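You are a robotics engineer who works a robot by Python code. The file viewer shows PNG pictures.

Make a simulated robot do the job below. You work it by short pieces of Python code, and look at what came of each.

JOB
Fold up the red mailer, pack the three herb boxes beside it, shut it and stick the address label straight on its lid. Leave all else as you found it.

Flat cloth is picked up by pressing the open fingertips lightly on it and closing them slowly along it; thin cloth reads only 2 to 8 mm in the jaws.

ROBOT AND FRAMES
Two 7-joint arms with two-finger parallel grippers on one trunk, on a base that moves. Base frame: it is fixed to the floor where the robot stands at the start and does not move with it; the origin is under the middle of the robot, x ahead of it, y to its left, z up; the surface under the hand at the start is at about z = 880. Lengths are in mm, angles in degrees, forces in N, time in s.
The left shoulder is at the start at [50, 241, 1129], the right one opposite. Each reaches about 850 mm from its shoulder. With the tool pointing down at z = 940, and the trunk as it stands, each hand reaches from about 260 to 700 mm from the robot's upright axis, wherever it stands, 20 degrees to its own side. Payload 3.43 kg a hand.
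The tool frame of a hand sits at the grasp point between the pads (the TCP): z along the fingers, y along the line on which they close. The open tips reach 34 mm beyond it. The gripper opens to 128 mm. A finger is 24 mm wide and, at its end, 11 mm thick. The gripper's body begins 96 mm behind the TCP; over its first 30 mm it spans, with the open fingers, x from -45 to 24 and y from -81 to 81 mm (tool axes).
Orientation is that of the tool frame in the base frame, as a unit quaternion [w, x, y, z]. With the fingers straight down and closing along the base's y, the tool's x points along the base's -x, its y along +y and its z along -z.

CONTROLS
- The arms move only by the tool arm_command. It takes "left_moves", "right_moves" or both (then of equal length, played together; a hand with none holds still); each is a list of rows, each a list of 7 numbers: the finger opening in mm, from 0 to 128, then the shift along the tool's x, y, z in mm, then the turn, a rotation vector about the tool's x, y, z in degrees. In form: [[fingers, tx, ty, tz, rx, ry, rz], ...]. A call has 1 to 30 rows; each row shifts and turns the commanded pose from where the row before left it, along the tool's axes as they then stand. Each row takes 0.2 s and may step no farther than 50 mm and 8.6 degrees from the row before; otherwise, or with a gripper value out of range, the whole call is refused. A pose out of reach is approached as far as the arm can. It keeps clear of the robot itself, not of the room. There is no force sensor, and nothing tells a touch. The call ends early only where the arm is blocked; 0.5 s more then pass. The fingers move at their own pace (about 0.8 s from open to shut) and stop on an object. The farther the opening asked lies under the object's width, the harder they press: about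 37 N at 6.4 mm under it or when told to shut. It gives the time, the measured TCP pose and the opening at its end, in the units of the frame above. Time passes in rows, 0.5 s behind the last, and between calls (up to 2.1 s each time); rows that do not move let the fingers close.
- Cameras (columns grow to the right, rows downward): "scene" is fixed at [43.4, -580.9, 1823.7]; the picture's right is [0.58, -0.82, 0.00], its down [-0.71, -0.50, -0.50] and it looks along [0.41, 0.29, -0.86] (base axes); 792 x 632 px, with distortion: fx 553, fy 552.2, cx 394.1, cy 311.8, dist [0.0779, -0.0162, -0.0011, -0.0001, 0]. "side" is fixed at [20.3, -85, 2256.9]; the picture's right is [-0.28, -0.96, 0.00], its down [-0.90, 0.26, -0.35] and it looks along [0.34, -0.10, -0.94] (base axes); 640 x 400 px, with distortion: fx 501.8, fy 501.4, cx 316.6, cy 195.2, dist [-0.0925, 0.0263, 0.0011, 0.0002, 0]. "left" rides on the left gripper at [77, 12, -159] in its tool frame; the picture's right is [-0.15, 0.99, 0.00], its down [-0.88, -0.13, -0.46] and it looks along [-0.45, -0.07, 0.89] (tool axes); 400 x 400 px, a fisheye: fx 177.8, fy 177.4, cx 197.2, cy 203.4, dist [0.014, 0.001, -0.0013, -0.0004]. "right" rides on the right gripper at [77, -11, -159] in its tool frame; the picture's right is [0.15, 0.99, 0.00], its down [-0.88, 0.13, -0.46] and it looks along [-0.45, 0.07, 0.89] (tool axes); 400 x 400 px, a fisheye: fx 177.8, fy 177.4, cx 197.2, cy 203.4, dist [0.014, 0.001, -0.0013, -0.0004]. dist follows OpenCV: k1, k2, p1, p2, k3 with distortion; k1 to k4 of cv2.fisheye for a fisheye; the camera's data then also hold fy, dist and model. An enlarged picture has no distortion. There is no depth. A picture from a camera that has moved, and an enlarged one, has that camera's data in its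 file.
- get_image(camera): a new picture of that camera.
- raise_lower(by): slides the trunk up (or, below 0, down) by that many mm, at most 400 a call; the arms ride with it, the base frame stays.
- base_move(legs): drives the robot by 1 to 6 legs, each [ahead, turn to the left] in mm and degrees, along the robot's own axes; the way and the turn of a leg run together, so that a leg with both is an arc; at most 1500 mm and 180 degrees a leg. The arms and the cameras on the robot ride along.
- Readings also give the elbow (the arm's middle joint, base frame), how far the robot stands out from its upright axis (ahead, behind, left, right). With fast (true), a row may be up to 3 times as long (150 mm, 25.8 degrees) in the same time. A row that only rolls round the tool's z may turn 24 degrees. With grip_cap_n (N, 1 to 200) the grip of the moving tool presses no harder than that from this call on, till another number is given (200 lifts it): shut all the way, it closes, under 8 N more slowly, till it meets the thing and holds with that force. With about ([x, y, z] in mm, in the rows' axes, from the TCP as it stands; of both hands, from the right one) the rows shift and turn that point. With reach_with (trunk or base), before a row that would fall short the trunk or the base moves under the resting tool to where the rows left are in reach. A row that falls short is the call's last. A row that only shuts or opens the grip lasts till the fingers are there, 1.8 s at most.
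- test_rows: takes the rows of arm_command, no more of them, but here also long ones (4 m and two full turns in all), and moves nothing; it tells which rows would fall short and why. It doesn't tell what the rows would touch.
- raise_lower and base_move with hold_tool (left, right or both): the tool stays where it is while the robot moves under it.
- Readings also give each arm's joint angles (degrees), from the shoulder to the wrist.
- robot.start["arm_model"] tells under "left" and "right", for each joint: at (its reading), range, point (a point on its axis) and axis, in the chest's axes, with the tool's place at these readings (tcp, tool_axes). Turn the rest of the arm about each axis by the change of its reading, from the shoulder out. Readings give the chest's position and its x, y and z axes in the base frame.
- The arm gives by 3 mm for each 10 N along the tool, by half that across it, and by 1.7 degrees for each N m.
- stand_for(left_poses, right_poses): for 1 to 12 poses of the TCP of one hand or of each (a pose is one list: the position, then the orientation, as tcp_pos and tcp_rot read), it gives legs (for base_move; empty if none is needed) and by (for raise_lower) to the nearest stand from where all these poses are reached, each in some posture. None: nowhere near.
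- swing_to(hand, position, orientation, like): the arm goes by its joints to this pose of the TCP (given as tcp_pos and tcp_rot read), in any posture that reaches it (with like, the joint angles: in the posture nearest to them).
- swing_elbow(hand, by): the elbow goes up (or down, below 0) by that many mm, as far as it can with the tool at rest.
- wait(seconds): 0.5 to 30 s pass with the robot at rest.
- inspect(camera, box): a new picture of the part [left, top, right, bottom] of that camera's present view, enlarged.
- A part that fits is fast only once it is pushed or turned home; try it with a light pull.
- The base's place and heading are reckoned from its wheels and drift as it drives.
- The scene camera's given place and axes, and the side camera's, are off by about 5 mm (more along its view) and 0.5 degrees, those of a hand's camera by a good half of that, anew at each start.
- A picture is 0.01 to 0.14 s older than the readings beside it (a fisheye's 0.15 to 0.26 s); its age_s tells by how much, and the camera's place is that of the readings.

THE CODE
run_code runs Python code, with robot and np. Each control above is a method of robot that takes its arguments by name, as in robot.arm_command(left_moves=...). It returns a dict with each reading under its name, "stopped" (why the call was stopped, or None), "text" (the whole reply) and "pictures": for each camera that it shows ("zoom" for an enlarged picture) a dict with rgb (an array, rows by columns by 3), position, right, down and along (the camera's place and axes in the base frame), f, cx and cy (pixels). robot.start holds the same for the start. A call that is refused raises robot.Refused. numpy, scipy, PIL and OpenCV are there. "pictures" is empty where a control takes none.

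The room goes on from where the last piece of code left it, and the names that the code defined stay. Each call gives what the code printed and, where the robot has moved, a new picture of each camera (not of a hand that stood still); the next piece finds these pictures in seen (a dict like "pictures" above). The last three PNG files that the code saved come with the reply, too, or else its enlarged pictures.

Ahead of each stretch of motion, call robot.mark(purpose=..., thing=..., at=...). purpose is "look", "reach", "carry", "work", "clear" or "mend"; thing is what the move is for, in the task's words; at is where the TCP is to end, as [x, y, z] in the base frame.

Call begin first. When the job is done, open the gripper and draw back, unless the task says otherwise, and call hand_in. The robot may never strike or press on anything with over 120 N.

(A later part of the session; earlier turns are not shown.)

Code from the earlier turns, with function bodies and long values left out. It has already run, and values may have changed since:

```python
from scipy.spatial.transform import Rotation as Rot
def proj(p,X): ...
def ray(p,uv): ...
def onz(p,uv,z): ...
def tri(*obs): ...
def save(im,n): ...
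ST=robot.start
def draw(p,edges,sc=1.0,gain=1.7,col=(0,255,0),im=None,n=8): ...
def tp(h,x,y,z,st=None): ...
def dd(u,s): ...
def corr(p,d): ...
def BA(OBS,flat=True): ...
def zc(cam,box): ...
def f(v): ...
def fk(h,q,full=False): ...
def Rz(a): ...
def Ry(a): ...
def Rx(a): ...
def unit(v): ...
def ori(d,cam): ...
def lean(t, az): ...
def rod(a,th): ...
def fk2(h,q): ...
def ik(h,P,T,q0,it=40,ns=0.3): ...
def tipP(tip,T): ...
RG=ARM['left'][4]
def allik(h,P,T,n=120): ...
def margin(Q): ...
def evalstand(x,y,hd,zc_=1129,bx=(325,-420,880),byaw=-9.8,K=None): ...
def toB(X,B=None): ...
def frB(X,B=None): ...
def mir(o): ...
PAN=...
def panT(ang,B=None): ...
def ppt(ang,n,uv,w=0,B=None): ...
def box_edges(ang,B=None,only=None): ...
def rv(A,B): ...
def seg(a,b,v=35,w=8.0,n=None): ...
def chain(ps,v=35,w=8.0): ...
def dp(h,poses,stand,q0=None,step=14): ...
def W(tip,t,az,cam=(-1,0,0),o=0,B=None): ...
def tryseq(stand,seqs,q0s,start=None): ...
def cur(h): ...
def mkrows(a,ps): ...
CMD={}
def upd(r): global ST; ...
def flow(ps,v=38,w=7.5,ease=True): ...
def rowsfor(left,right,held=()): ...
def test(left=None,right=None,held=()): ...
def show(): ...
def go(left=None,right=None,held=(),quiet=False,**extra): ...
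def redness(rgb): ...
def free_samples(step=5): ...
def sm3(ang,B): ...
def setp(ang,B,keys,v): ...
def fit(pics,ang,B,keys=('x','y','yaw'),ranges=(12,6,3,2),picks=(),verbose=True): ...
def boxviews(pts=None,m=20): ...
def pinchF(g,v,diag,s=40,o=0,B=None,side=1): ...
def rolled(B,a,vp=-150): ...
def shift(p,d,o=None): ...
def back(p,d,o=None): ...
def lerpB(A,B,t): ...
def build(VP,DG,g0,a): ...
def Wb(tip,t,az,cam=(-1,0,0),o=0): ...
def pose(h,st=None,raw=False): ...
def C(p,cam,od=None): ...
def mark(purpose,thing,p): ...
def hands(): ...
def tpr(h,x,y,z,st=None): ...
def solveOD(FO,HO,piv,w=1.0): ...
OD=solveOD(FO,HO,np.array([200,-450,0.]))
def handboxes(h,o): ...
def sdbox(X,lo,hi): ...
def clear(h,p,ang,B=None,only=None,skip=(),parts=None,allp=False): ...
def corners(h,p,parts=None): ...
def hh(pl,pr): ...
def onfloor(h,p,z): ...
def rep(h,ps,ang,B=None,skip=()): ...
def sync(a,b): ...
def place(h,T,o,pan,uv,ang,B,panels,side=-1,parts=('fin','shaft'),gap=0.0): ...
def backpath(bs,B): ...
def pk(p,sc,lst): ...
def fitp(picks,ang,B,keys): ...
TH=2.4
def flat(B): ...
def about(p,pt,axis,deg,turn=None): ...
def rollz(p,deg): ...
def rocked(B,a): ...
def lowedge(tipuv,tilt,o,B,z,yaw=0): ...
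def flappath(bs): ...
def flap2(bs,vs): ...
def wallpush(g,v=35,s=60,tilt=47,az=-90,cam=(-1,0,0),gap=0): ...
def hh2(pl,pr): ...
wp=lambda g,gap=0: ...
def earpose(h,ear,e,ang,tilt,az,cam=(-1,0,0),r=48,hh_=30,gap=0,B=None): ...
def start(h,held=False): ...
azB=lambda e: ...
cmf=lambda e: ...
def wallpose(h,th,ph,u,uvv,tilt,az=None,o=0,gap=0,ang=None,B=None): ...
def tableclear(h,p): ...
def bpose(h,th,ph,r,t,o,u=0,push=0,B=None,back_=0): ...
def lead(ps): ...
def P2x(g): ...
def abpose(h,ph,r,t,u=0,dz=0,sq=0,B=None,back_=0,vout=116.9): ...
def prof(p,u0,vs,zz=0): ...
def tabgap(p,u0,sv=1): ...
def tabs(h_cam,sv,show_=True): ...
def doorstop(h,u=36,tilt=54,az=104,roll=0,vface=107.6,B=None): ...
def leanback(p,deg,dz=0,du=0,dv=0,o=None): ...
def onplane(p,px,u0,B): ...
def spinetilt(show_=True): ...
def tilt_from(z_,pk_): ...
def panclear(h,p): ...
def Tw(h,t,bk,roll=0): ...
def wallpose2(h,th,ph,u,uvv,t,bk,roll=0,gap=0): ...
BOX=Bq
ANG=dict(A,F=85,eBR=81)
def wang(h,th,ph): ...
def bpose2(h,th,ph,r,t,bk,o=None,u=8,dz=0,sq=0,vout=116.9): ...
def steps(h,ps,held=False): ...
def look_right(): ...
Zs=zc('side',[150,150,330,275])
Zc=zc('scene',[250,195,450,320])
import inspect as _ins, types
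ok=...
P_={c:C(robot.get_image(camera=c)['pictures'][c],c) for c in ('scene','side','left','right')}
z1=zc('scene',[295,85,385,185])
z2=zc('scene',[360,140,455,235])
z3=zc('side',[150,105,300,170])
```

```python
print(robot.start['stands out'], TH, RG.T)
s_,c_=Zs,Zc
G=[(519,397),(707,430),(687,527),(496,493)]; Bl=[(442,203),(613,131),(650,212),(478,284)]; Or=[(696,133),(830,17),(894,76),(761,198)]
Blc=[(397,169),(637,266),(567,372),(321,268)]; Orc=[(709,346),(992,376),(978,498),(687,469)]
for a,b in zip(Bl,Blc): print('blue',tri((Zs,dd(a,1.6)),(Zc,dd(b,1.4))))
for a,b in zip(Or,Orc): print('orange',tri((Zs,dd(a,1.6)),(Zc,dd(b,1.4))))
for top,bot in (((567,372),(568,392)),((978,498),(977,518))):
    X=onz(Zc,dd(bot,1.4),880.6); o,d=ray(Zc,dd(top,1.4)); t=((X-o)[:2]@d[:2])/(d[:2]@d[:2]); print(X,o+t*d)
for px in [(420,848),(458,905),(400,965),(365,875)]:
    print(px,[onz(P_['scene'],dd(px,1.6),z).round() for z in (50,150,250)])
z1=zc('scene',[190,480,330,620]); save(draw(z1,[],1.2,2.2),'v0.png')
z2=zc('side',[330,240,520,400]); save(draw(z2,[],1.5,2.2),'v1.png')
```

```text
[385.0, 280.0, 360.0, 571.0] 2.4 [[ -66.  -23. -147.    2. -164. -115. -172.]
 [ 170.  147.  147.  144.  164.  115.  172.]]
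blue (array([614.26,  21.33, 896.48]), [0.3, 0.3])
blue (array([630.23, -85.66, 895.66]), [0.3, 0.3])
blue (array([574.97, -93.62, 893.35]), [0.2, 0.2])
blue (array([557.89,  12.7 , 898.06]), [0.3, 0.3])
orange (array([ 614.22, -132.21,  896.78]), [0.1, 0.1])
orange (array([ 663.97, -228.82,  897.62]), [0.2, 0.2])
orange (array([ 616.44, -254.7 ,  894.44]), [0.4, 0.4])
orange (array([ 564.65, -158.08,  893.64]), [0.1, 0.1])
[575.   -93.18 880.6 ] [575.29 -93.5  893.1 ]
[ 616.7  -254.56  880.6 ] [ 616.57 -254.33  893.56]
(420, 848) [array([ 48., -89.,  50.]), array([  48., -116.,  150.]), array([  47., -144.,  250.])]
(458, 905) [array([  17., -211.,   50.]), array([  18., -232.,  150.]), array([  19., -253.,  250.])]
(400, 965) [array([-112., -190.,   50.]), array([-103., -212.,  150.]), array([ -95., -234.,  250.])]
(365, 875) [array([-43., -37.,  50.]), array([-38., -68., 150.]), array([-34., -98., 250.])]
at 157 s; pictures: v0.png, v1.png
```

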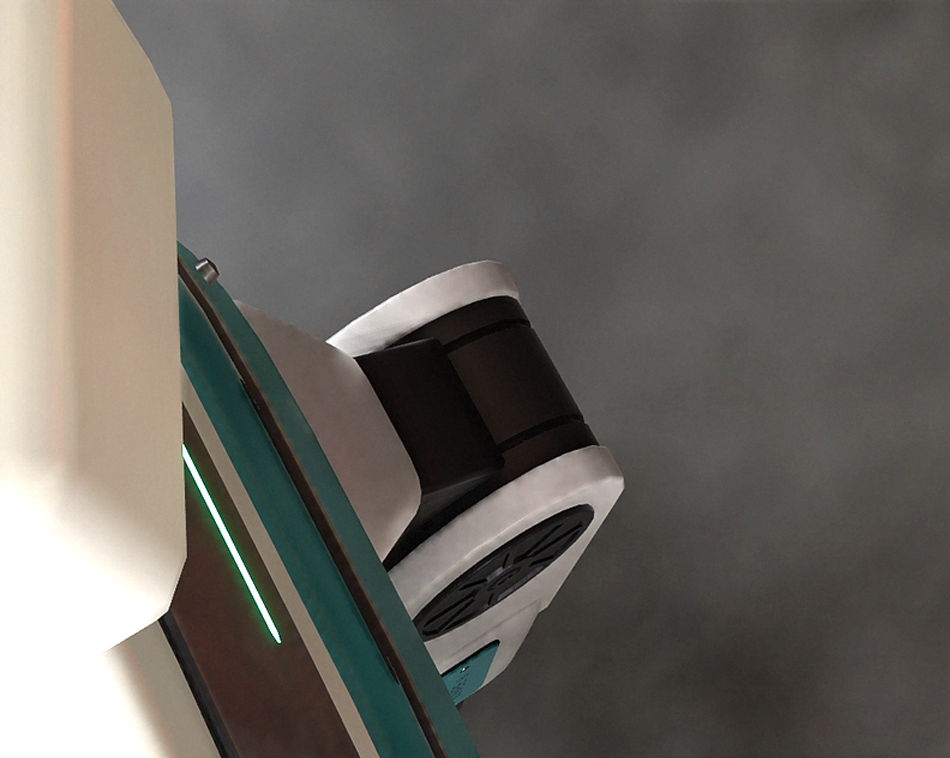

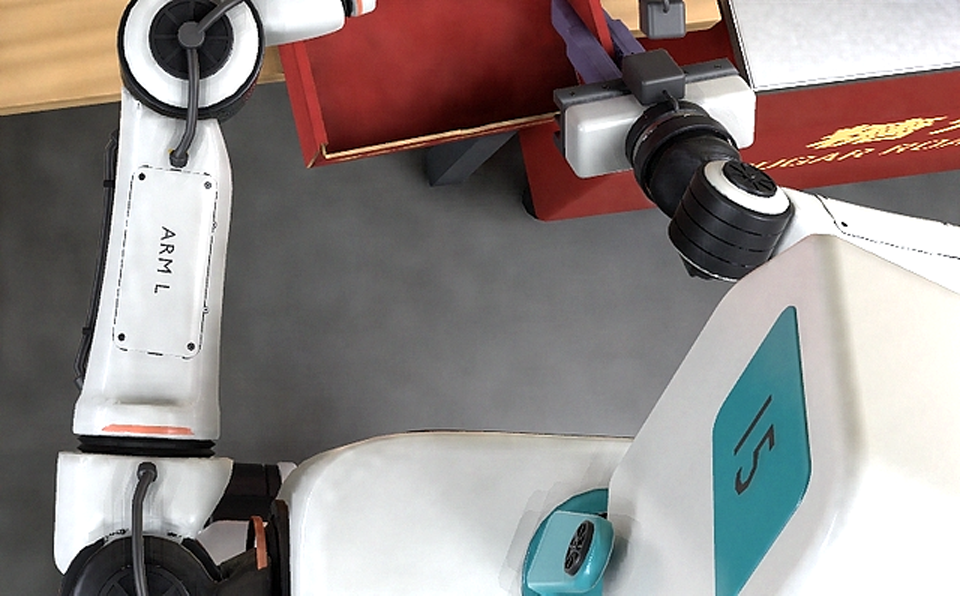

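```python
def Tl(h,ang,t,psi=0,B=None,roll=0):
    sv=1 if h=='left' else -1; R=panT(ang,B)['lid'][0]; t=np.radians(t)
    return R@Ry(psi)@ori((np.cos(t),sv*np.sin(t),0),(0,-sv,0))@Rz(roll)
def fplace(h,T,o,s,pan,uv,ang,B=None,gap=0.0,side=-1,panels=None,d0=40.):
    "finger s (+1/-1 along tool y): its tip centre on the normal through uv, touching the panel"
    R,t=panT(ang,B)[pan]; X=R@np.array([uv[0],uv[1],-TH/2])+t; n=R[:,2]*side; d=d0
    mk=lambda d:(X+n*d-T[:,1]*s*(o/2+5.5),T,o)
    for _ in range(40):
        c=clear(h,mk(d),ang,B,only=panels or [pan],parts=('fin%+d'%s,'shaft%+d'%s))[0]-gap
        if abs(c)<0.15: break
        d-=c*0.9
    return mk(d)
def reopen(p,s,o):
    "same place for finger s, other opening"
    return (p[0]+p[1][:,1]*s*(p[2]-o)/2,p[1],o)
def flappose(h,a,ang,B=None,t=48,r=46,s0=68,gap=0,o=None,rg=1.0):
    sv=1 if h=='left' else -1; n='dL' if sv>0 else 'dR'; A=dict(ang); A[n]=a; T=Tl(h,A,t,0,B)
    p=fplace(h,T,60,sv,n,(147+s0,sv*(105.5+r)),A,B,gap)
    R,tt=panT(A,B)['lid']; w=(p[0]+T[:,1]*sv*30-tt)@R[:,2]   # height of the front pad over the lid's inner face
    return reopen(p,sv,o if o is not None else w+TH+rg)
def vpose(h,ang,B=None,t=20,psi=10,r=46,v=0,gA=1.0,o=None,gap=0):
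    sv=1 if h=='left' else -1; T=Tl(h,ang,t,psi,B)
    p=fplace(h,T,50,sv,'tuck',(292.3+r,v),ang,B,gap)
    if o is None:
        o=110.
        for _ in range(40):
            c=clear(h,reopen(p,sv,o),ang,B,only=['lid'],parts=('fin%+d'%-sv,'shaft%+d'%-sv))[0]-gA
            if abs(c)<0.15: break
            o-=c*0.9
    return reopen(p,sv,o)
HB={}
for nm,pk_ in (('green',G),('blue',Bl),('orange',Or)):
    X=np.array([onz(Zs,dd(a,1.6),895) for a in pk_]); ax=unit(X[0]-X[1]+X[3]-X[2]); HB[nm]=(X.mean(0),np.degrees(np.arctan2(ax[1],ax[0])))
    print(nm,HB[nm],[round(float(np.linalg.norm(X[i]-X[(i+1)%4])),1) for i in range(4)])
def hgrasp(nm,o=80,dz=0,flip=180,ln=0,off=0):
    c,az=HB[nm]; e=np.array([np.cos(np.radians(az+flip)),np.sin(np.radians(az+flip)),0])
    return (np.r_[c[:2],883.5+dz]+e*off,ori(lean(ln,az+flip),e),o)
def evalall(stand,B):
    A=dict(ANG,B=88,lid=6,dL=0,dR=0); rel=cur('right'); wall=(frB(toB(rel[0]),B),B['R']@BOX['R'].T@rel[1],0)
    pl=lambda v,z:W((0,v,z),0,0,B=B)
    A2=dict(A,dL=90,dR=90)
    L=[('green',hgrasp('green')),('up',hgrasp('green',dz=110)),('p1u',pl(-36,110)),('p1',pl(-36,3)),('p1u',pl(-36,110)),('blue',hgrasp('blue')),('p2u',pl(36,110)),('p2',pl(36,3)),('p2u',pl(36,110)),('or',hgrasp('orange')),('p3u',pl(0,110)),('p3',pl(0,18)),('p3u',pl(0,110)),
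       ('f0',flappose('left',0,A,B,o=60)),('f90',flappose('left',90,A,B,o=60)),('f178',flappose('left',178,A,B)),('fo',back(flappose('left',90,A,B,o=60),40)),
       ('t0',vpose('left',dict(A2,tuck=0),B,25,5,o=55)),('t60',vpose('left',dict(A2,tuck=60),B,25,5,o=55)),('t100',vpose('left',dict(A2,tuck=100),B,25,10)),
       ('c35',vpose('left',dict(A2,tuck=102,lid=35),B,15,28)),('c68',vpose('left',dict(A2,tuck=102,lid=68),B,5,46)),('cl',W((-50,0,72),5,180,(0,-1,0),80,B))]
    ds=(frB((88,0,28),B),B['R']@Ry(18)@ori(lean(35,-90),(1,0,0)),55)
    Rr=[('wall',wall),('wo',back(wall,80)),('f0',flappose('right',0,A,B,o=60)),('f90',flappose('right',90,A,B,o=60)),('f178',flappose('right',178,A,B)),('fo',back(flappose('right',90,A,B,o=60),40)),('ds',ds)]
    tryseq(stand,dict(left=L,right=Rr),dict(left=ST['left_joint angles'],right=ST['right_joint angles']))
import time as _t; t0=_t.time()
for stand,c,yaw in (((-21,-352,-9.7,1186),(405,-420),-9.8),((-21,-352,-9.7,1226),(405,-400),-3)):
    evalall(stand,dict(c=np.r_[c,883.],R=Rz(yaw)))
print(_t.time()-t0)
```

```text
green (array([436.05, -29.82, 895.  ]), np.float64(63.02971712670283)) [109.1, 56.9, 109.3, 57.0]
blue (array([594.59, -36.19, 895.  ]), np.float64(98.07732527773493)) [108.2, 56.7, 107.4, 55.8]
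orange (array([ 615.09, -193.49,  895.  ]), np.float64(117.95426116468178)) [109.0, 54.8, 110.2, 57.0]
stand (-21, -352, -9.7, 1186)
   left now:-50 green:-50 up:19 p1u:21 p1:30 p1u:29 blue:31 p2u:33 p2:37 p2u:37 or:34 p3u:35 p3:35 p3u:35 f0:37 f90:48 f178:48 fo:49 t0:34 t60:36 t100:40 c35:40 c68:23 cl:25
   right now:5 wall:6 wo:-99 f0:-99 f90:30 f178:36 fo:40 ds:42
stand (-21, -352, -9.7, 1226)
   left now:-50 green:-50 up:23 p1u:25 p1:33 p1u:33 blue:35 p2u:35 p2:38 p2u:38 or:36 p3u:36 p3:38 p3u:38 f0:39 f90:39 f178:40 fo:40 t0:39 t60:41 t100:42 c35:33 c68:21 cl:23
   right now:5 wall:4 wo:-99 f0:-99 f90:32 f178:38 fo:42 ds:33
6.1592583656311035
at 157 s; pictures: none, as the robot has not moved
```

```python
a=start('left',True); print(toB(a[0]))
up1=shift(cur('left'),(0,0,18)); up1=(up1[0],a[1],0)
w1=Wb((-5,-15,112),4,120,(-1,0,0),30)
L=flow([a,up1,w1],v=35)
print([clear('left',p,ANG)[:3] for p in L]); print([hh2(p,cur('right')) for p in L])
Rr=[(CMD['right'][0],CMD['right'][1],0)]*len(L)
if test(L,Rr,held=['left','right']):
    mark('clear','right wall of the mailer',w1)
    go(L,Rr,held=['left','right'],grip_cap_n=200)
    look_right()
    save(draw(C(robot.get_image(camera='left')['pictures']['left'],'left'),[],2.2,2),'v2.png')
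```

```text
[  17.  -110.5   59.5]
[(-6.138605235083216, 'tuck', 'bump'), (-1.2348699033918364, 'tuck', 'bump'), (10.422795523700062, 'tuck', 'bump'), (22.504838965724023, 'tuck', 'bump')]
[(37, 'fin+1', 'shaft+1'), (45, 'fin+1', 'shaft+1'), (49, 'fin-1', 'shaft+1'), (56, 'fin-1', 'body')]
test 4 rows: every row is in reach
left: tip [ 268.38 -458.95  993.12] open 29.8 q [98.0, 15.5, -86.0, 92.6, -83.8, 92.2, -88.8] err [-3.11 -0.5  -1.88] rot [ 0.11  0.09 -0.29]
right: tip [ 274.17 -556.19  899.  ] open 8.9 q [48.1, 39.2, -70.7, 132.2, -163.9, 85.7, -112.8] err [-0.34  0.52  1.25] rot [ 0.1  -0.12  0.23]
t 158.7 base [-157.2, -317.9, -18.7] chest [-154.6, -321.8, 1184.8]
at 159 s; pictures: scene, left, side, v0.png, v1.png, v2.png
```

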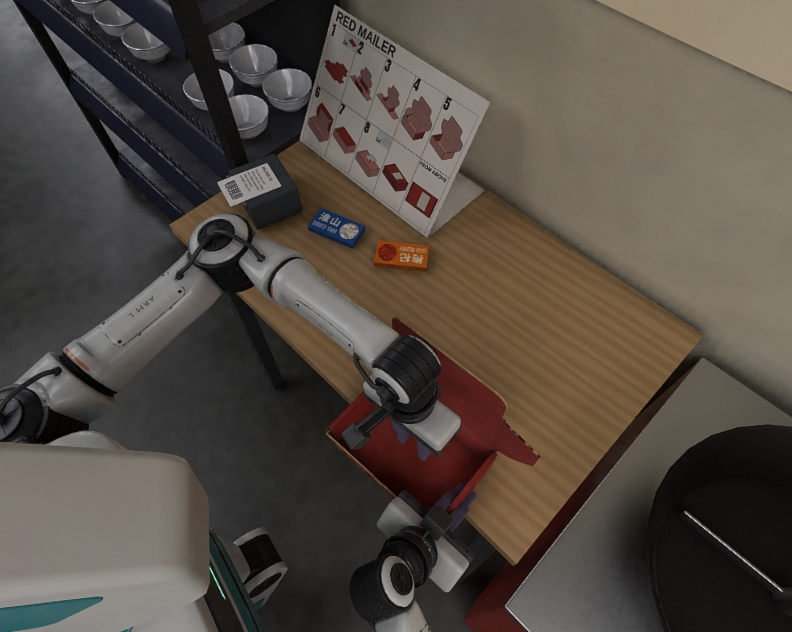

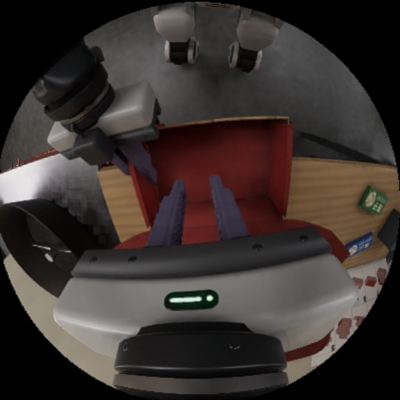

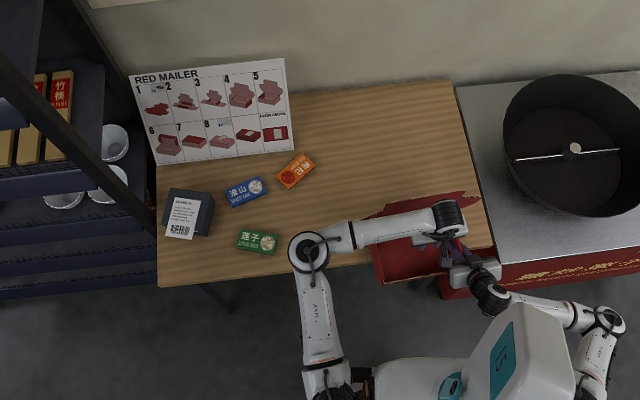

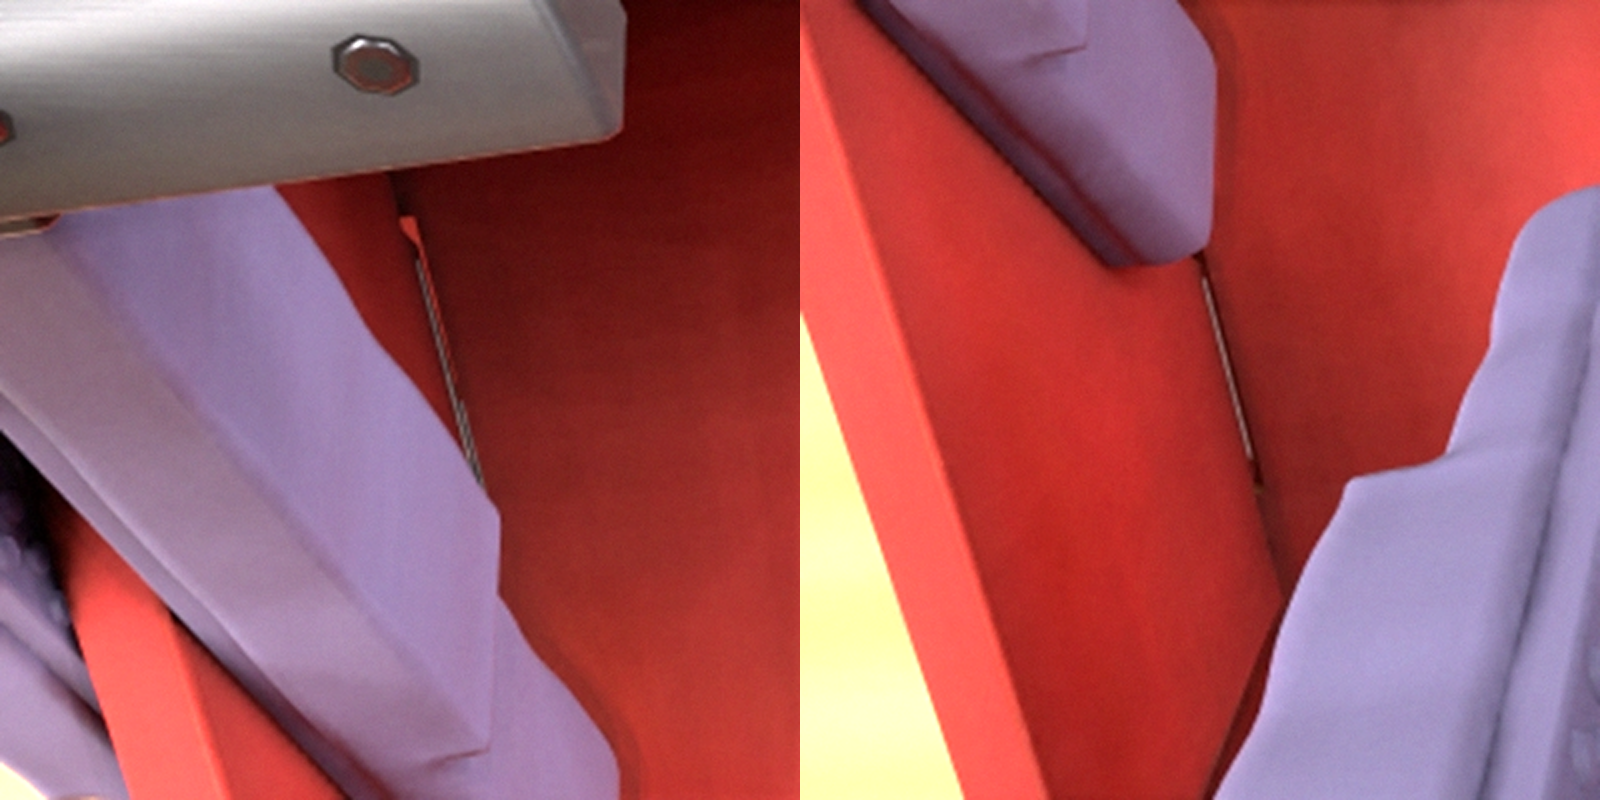

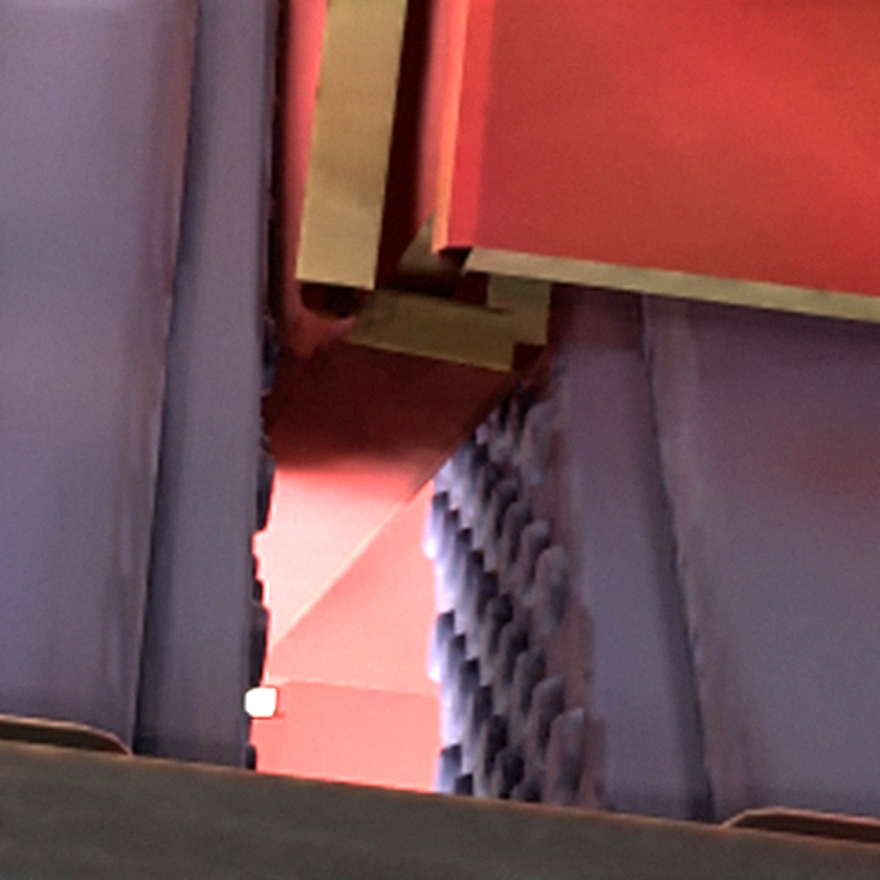

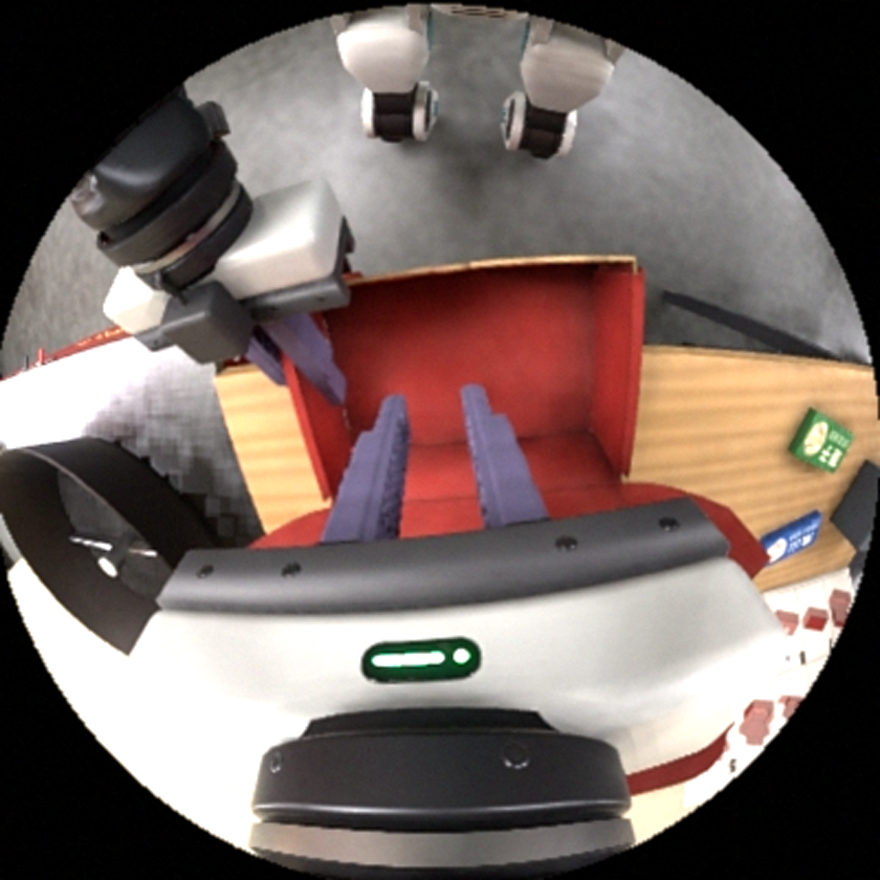

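```python
Lw=C(robot.get_image(camera='left')['pictures']['left'],'left')
ims=[]
for sv in (1,-1):
    c=proj(Lw,frB([[-39,sv*107,0],[39,sv*107,0]]))
    ims.append(np.hstack([draw(zc('left',[float(x[0]-12),float(x[1]-12),float(x[0]+12),float(x[1]+12)]),[],2,2.6) for x in c]))
save(ims[0],'v0.png'); save(ims[1],'v1.png'); print(toB(Lw['position']))
c=proj(P_['scene'],frB([[-39,107,0]]))[0]; save(draw(zc('scene',[float(c[0]-18),float(c[1]-14),float(c[0]+18),float(c[1]+14)]),[],1.2,2.6),'v2.png')
```

```text
[-93.32   8.69 298.82]
at 159 s; pictures: v0.png, v1.png, v2.png
```

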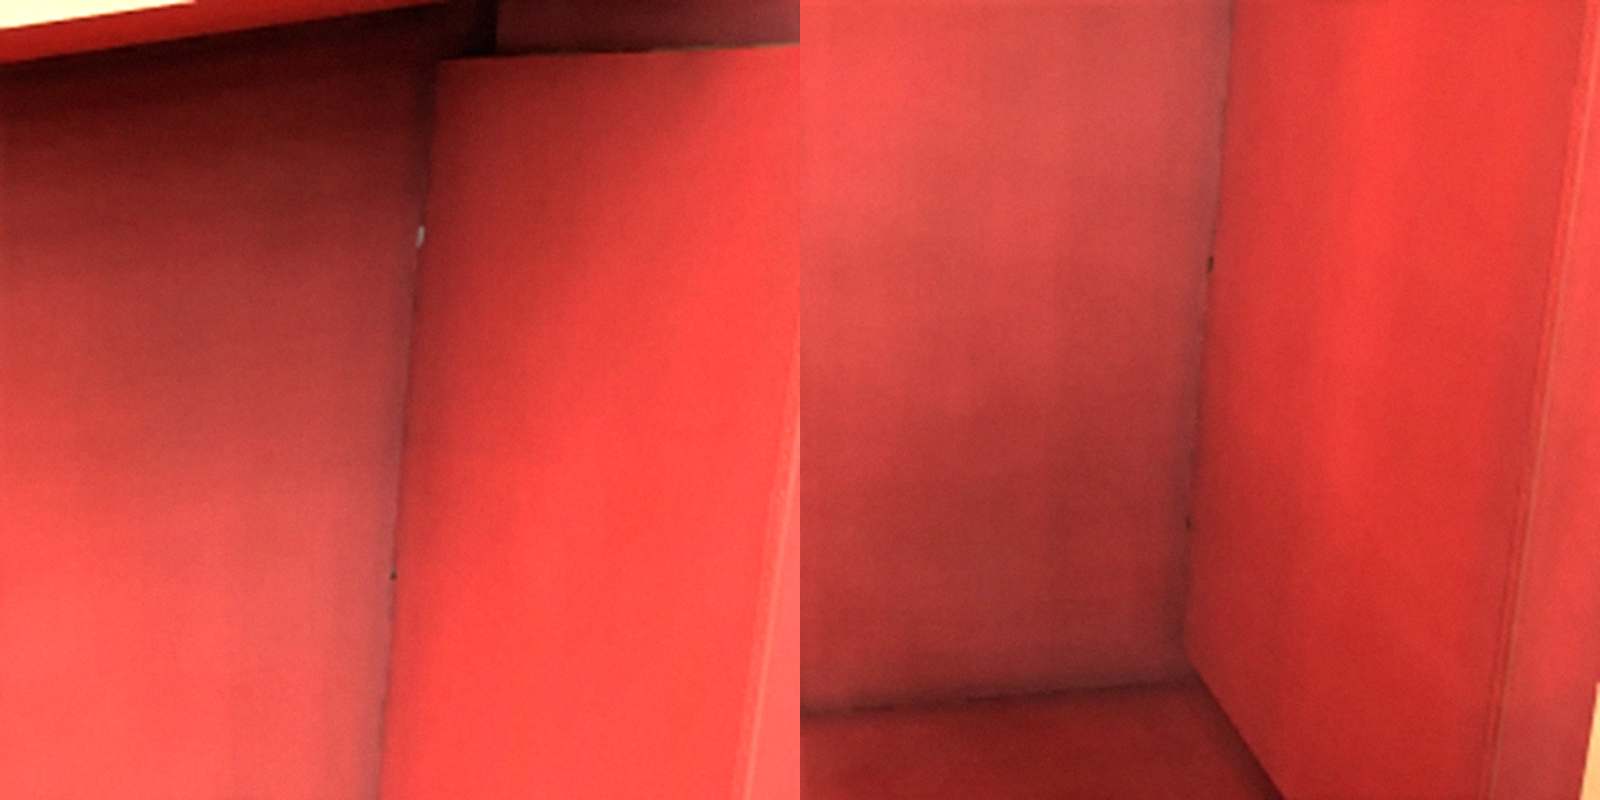

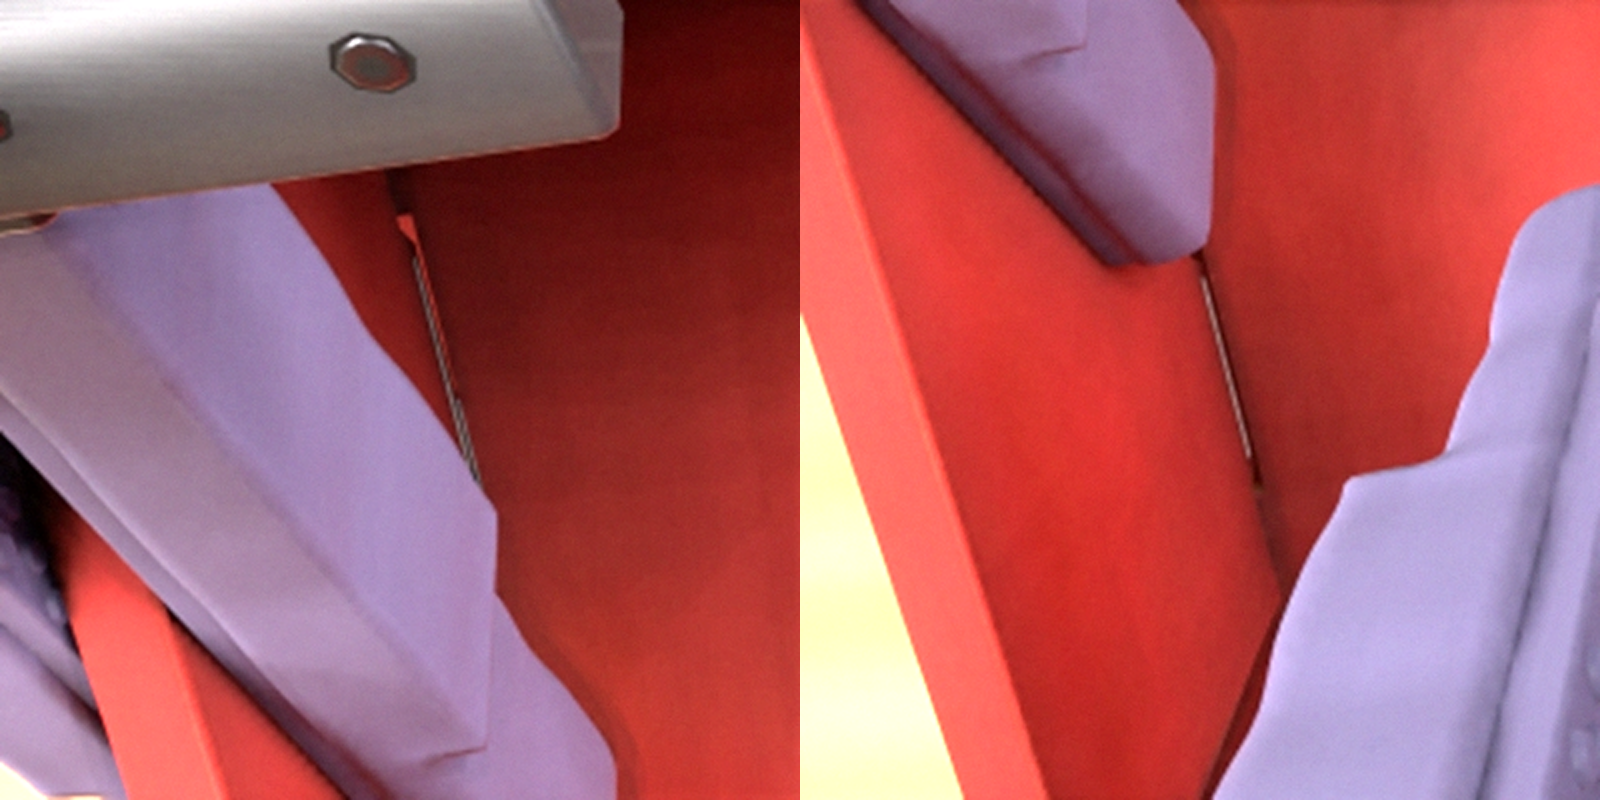

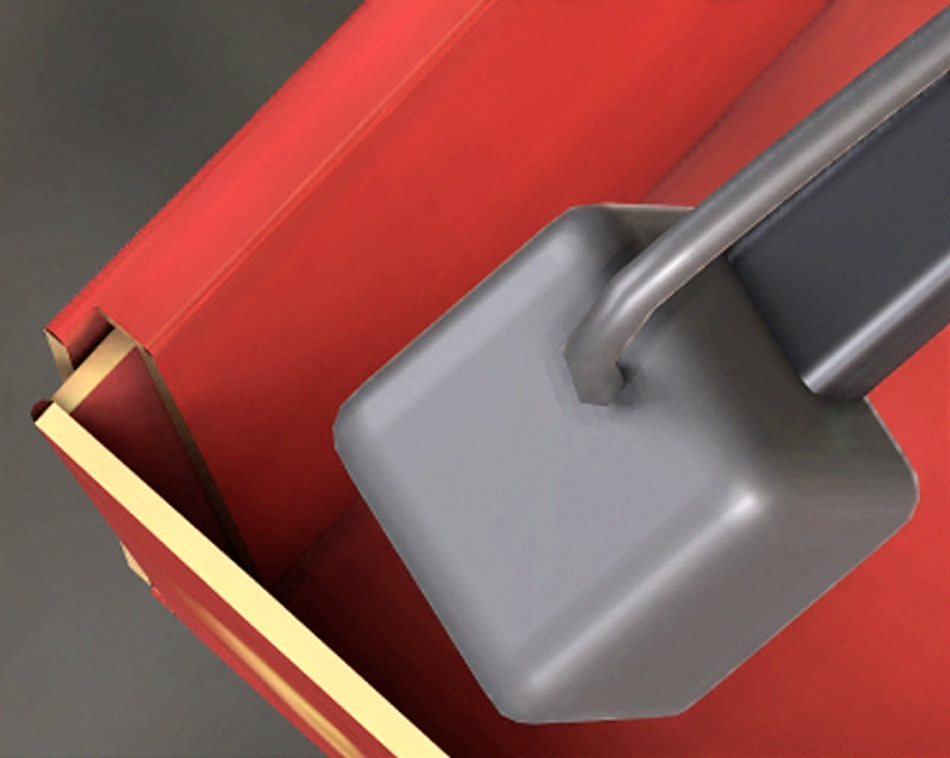

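```python
def basepose(st=None):
    b=(st or ST)['robot x, y, heading']; return np.array([b[0],b[1],0.]),Rz(b[2])
b0,R0b=basepose(); leg=(140.,9.)
hm=np.radians(-18.7+leg[1]/2); b1=b0+leg[0]*np.array([np.cos(hm),np.sin(hm),0]); R1b=Rz(-18.7+leg[1]); print(b1)
pre=lambda p:(b0+R0b@R1b.T@(p[0]-b1),R0b@R1b.T@p[1],p[2]); post=lambda p:(b1+R1b@R0b.T@(p[0]-b0),R1b@R0b.T@p[1],p[2])
hov=pre(hgrasp('green',80,dz=85))
a=start('left'); m1=Wb((-22,150,118),0,0,(-1,-0.3,0),55)
L=flow([a,m1,hov],v=46,w=7.5)
print(len(L),[ '%.0f %s %s'%clear('left',p,ANG) for p in L])
r0=cur('right'); r0=(r0[0],r0[1],0); GR=(toB(r0[0]),BOX['R'].T@r0[1])
rl=shift(r0,(0,0,9)); Rr=seg(start('right',True),rl,n=4)
print(test(L,Rr,held=['right']), steps('left',L), post(rl)[0])
```

```text
[ -21.48 -352.24    0.  ]
11 ['25 tuck bump', '26 tuck bump', '27 tuck bump', '36 tuck bump', '43 tuck body', '48 dL shaft-1', '65 dL shaft-1', '86 dL body', '108 dL body', '135 dL body', '158 dL body']
test 11 rows: every row is in reach
True (np.float64(43.3), np.float64(7.8)) [ 441.86 -520.11  908.  ]
at 159 s; pictures: scene, side
```

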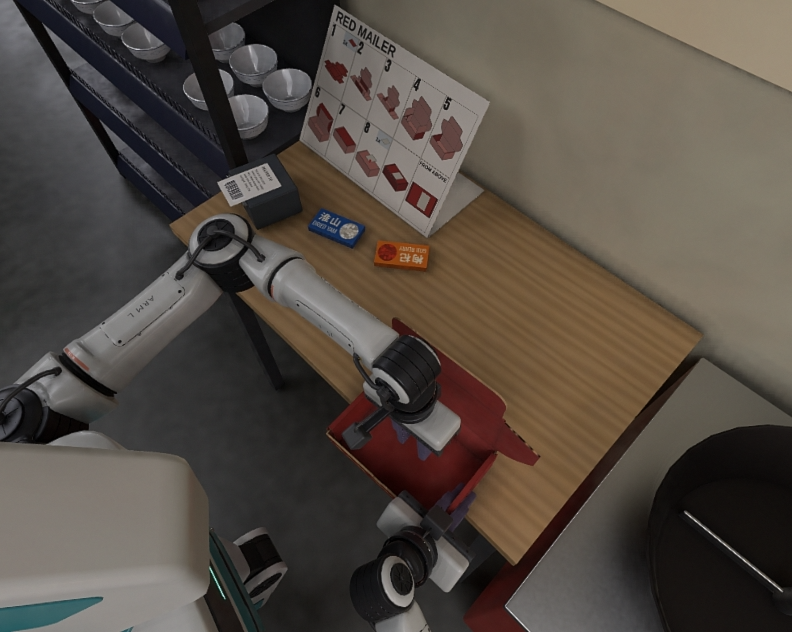

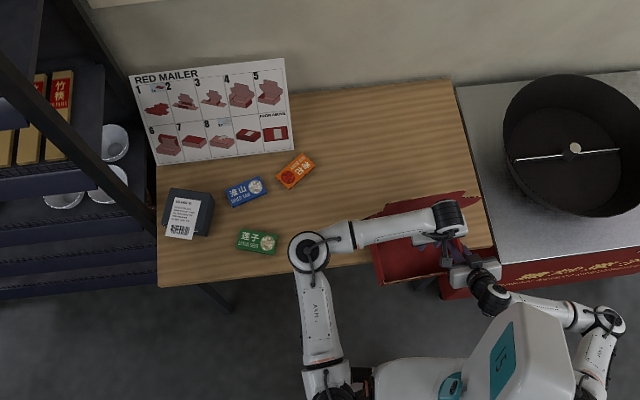

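```python
mark('carry','red mailer',rl)
go(L,Rr,held=['right'])
BL=dict(c=BOX['c']+[0,0,9],R=BOX['R'])
pts=np.array([x for e in box_edges(ANG,BL) for x in e])
V=boxviews(pts,12)
for i,p in enumerate(V): save(draw(p,box_edges(ANG,BL)+hands(),1.4,2.0),'v%d.png'%i)
```

```text
left: tip [349.65 -70.14 966.54] open 79.7 q [95.3, 77.8, -86.7, 109.9, -85.8, 97.6, -74.6] err [ 4.52  0.88 -1.96] rot [-0.1   0.2  -0.02]
right: tip [ 273.52 -556.57  904.94] open 8.9 q [48.8, 39.3, -70.3, 132.9, -162.7, 86.5, -113.0] err [-0.65 -0.38 -3.07] rot [-0.19  0.15 -0.17]
t 162.6 base [-157.2, -317.9, -18.7] chest [-153.8, -321.5, 1186.7]
at 163 s; pictures: scene, right, left, side, v0.png, v1.png
```

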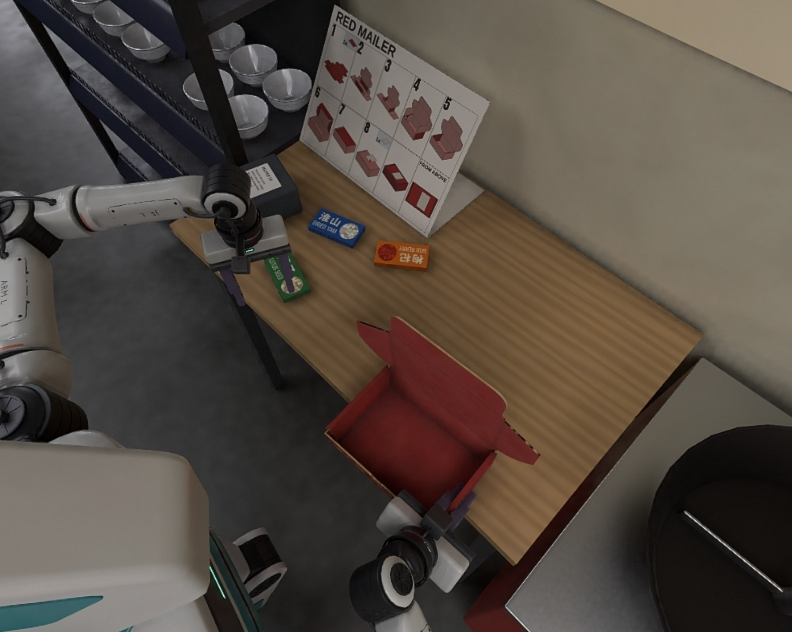

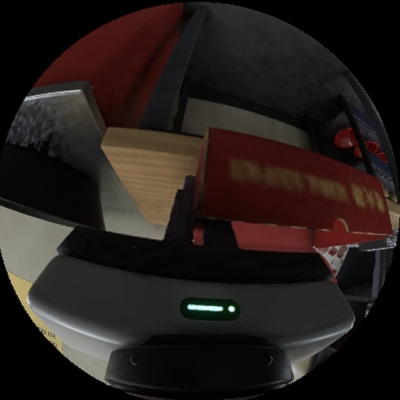

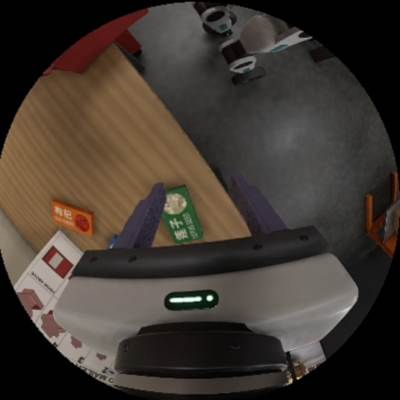

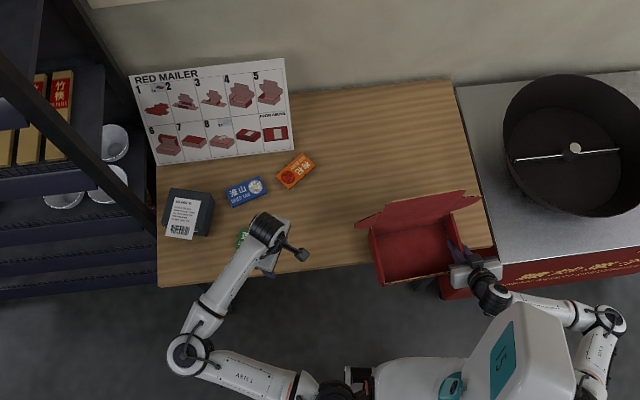

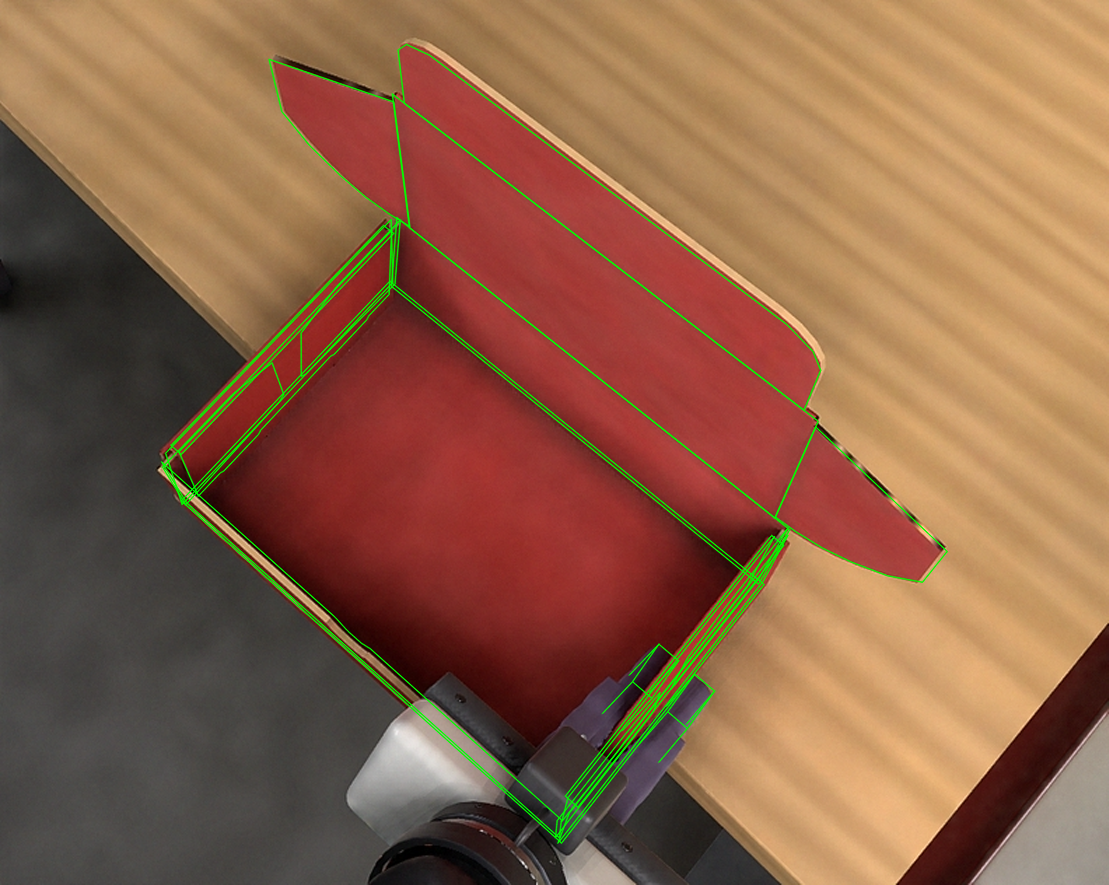

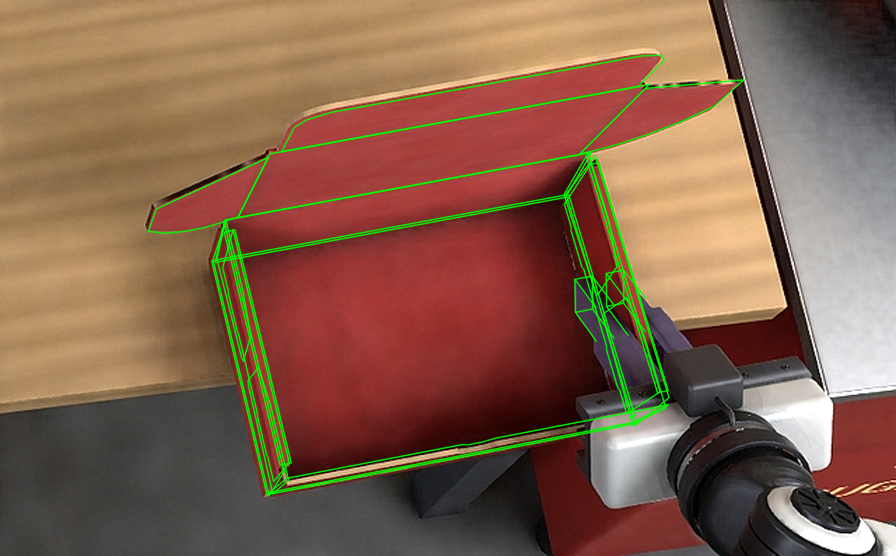

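```python
print(ST['left_elbow'],ST['right_elbow'])
mark('carry','red mailer',post(rl))
r=upd(robot.base_move(legs=[[140,9]])); CMD.clear(); print(r['stopped']); show()
rc=cur('right'); RB=rc[1]@GR[1].T; BL=dict(c=rc[0]-RB@GR[0],R=RB); print(BL['c'],Rot.from_matrix(RB).as_euler('ZYX',degrees=True))
pts=np.array([x for e in box_edges(ANG,BL) for x in e])
V=boxviews(pts,12)
for i,p in enumerate(V): save(draw(p,box_edges(ANG,BL)+hands(),1.4,2.0),'v%d.png'%i)
def herb_edges(nm,c=None,R=None):
    if c is None: c,az=HB[nm]; R=Rz(az)
    X=np.array([[54.5,28.2,0],[54.5,-28.2,0],[-54.5,-28.2,0],[-54.5,28.2,0]])@R.T+c
    return [(X[i],X[(i+1)%4]) for i in range(4)]
Lw=C(robot.get_image(camera='left')['pictures']['left'],'left'); u=proj(Lw,HB['green'][0][None])[0]
zl=zc('left',[float(u[0]-60),float(u[1]-60),float(u[0]+60),float(u[1]+60)]); save(draw(zl,herb_edges('green')+hands(),2,2),'v2.png')
```

```text
[152.5, 148.1, 1198.5] [-59.0, -802.3, 1027.8]
None
left: tip [444.36 -35.08 966.94] open 79.7 q [95.3, 77.8, -86.7, 109.9, -85.8, 97.7, -74.6]
right: tip [ 439.45 -527.27  905.92] open 8.9 q [48.8, 39.3, -70.3, 132.9, -162.7, 86.5, -113.0]
t 164.2 base [-15.4, -355.2, -10.7] chest [-16.5, -355.5, 1187.1]
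[ 426.56 -415.78  890.02] [2.68 0.19 0.04]
at 164 s; pictures: scene, right, left, side, v0.png, v1.png, v2.png
```

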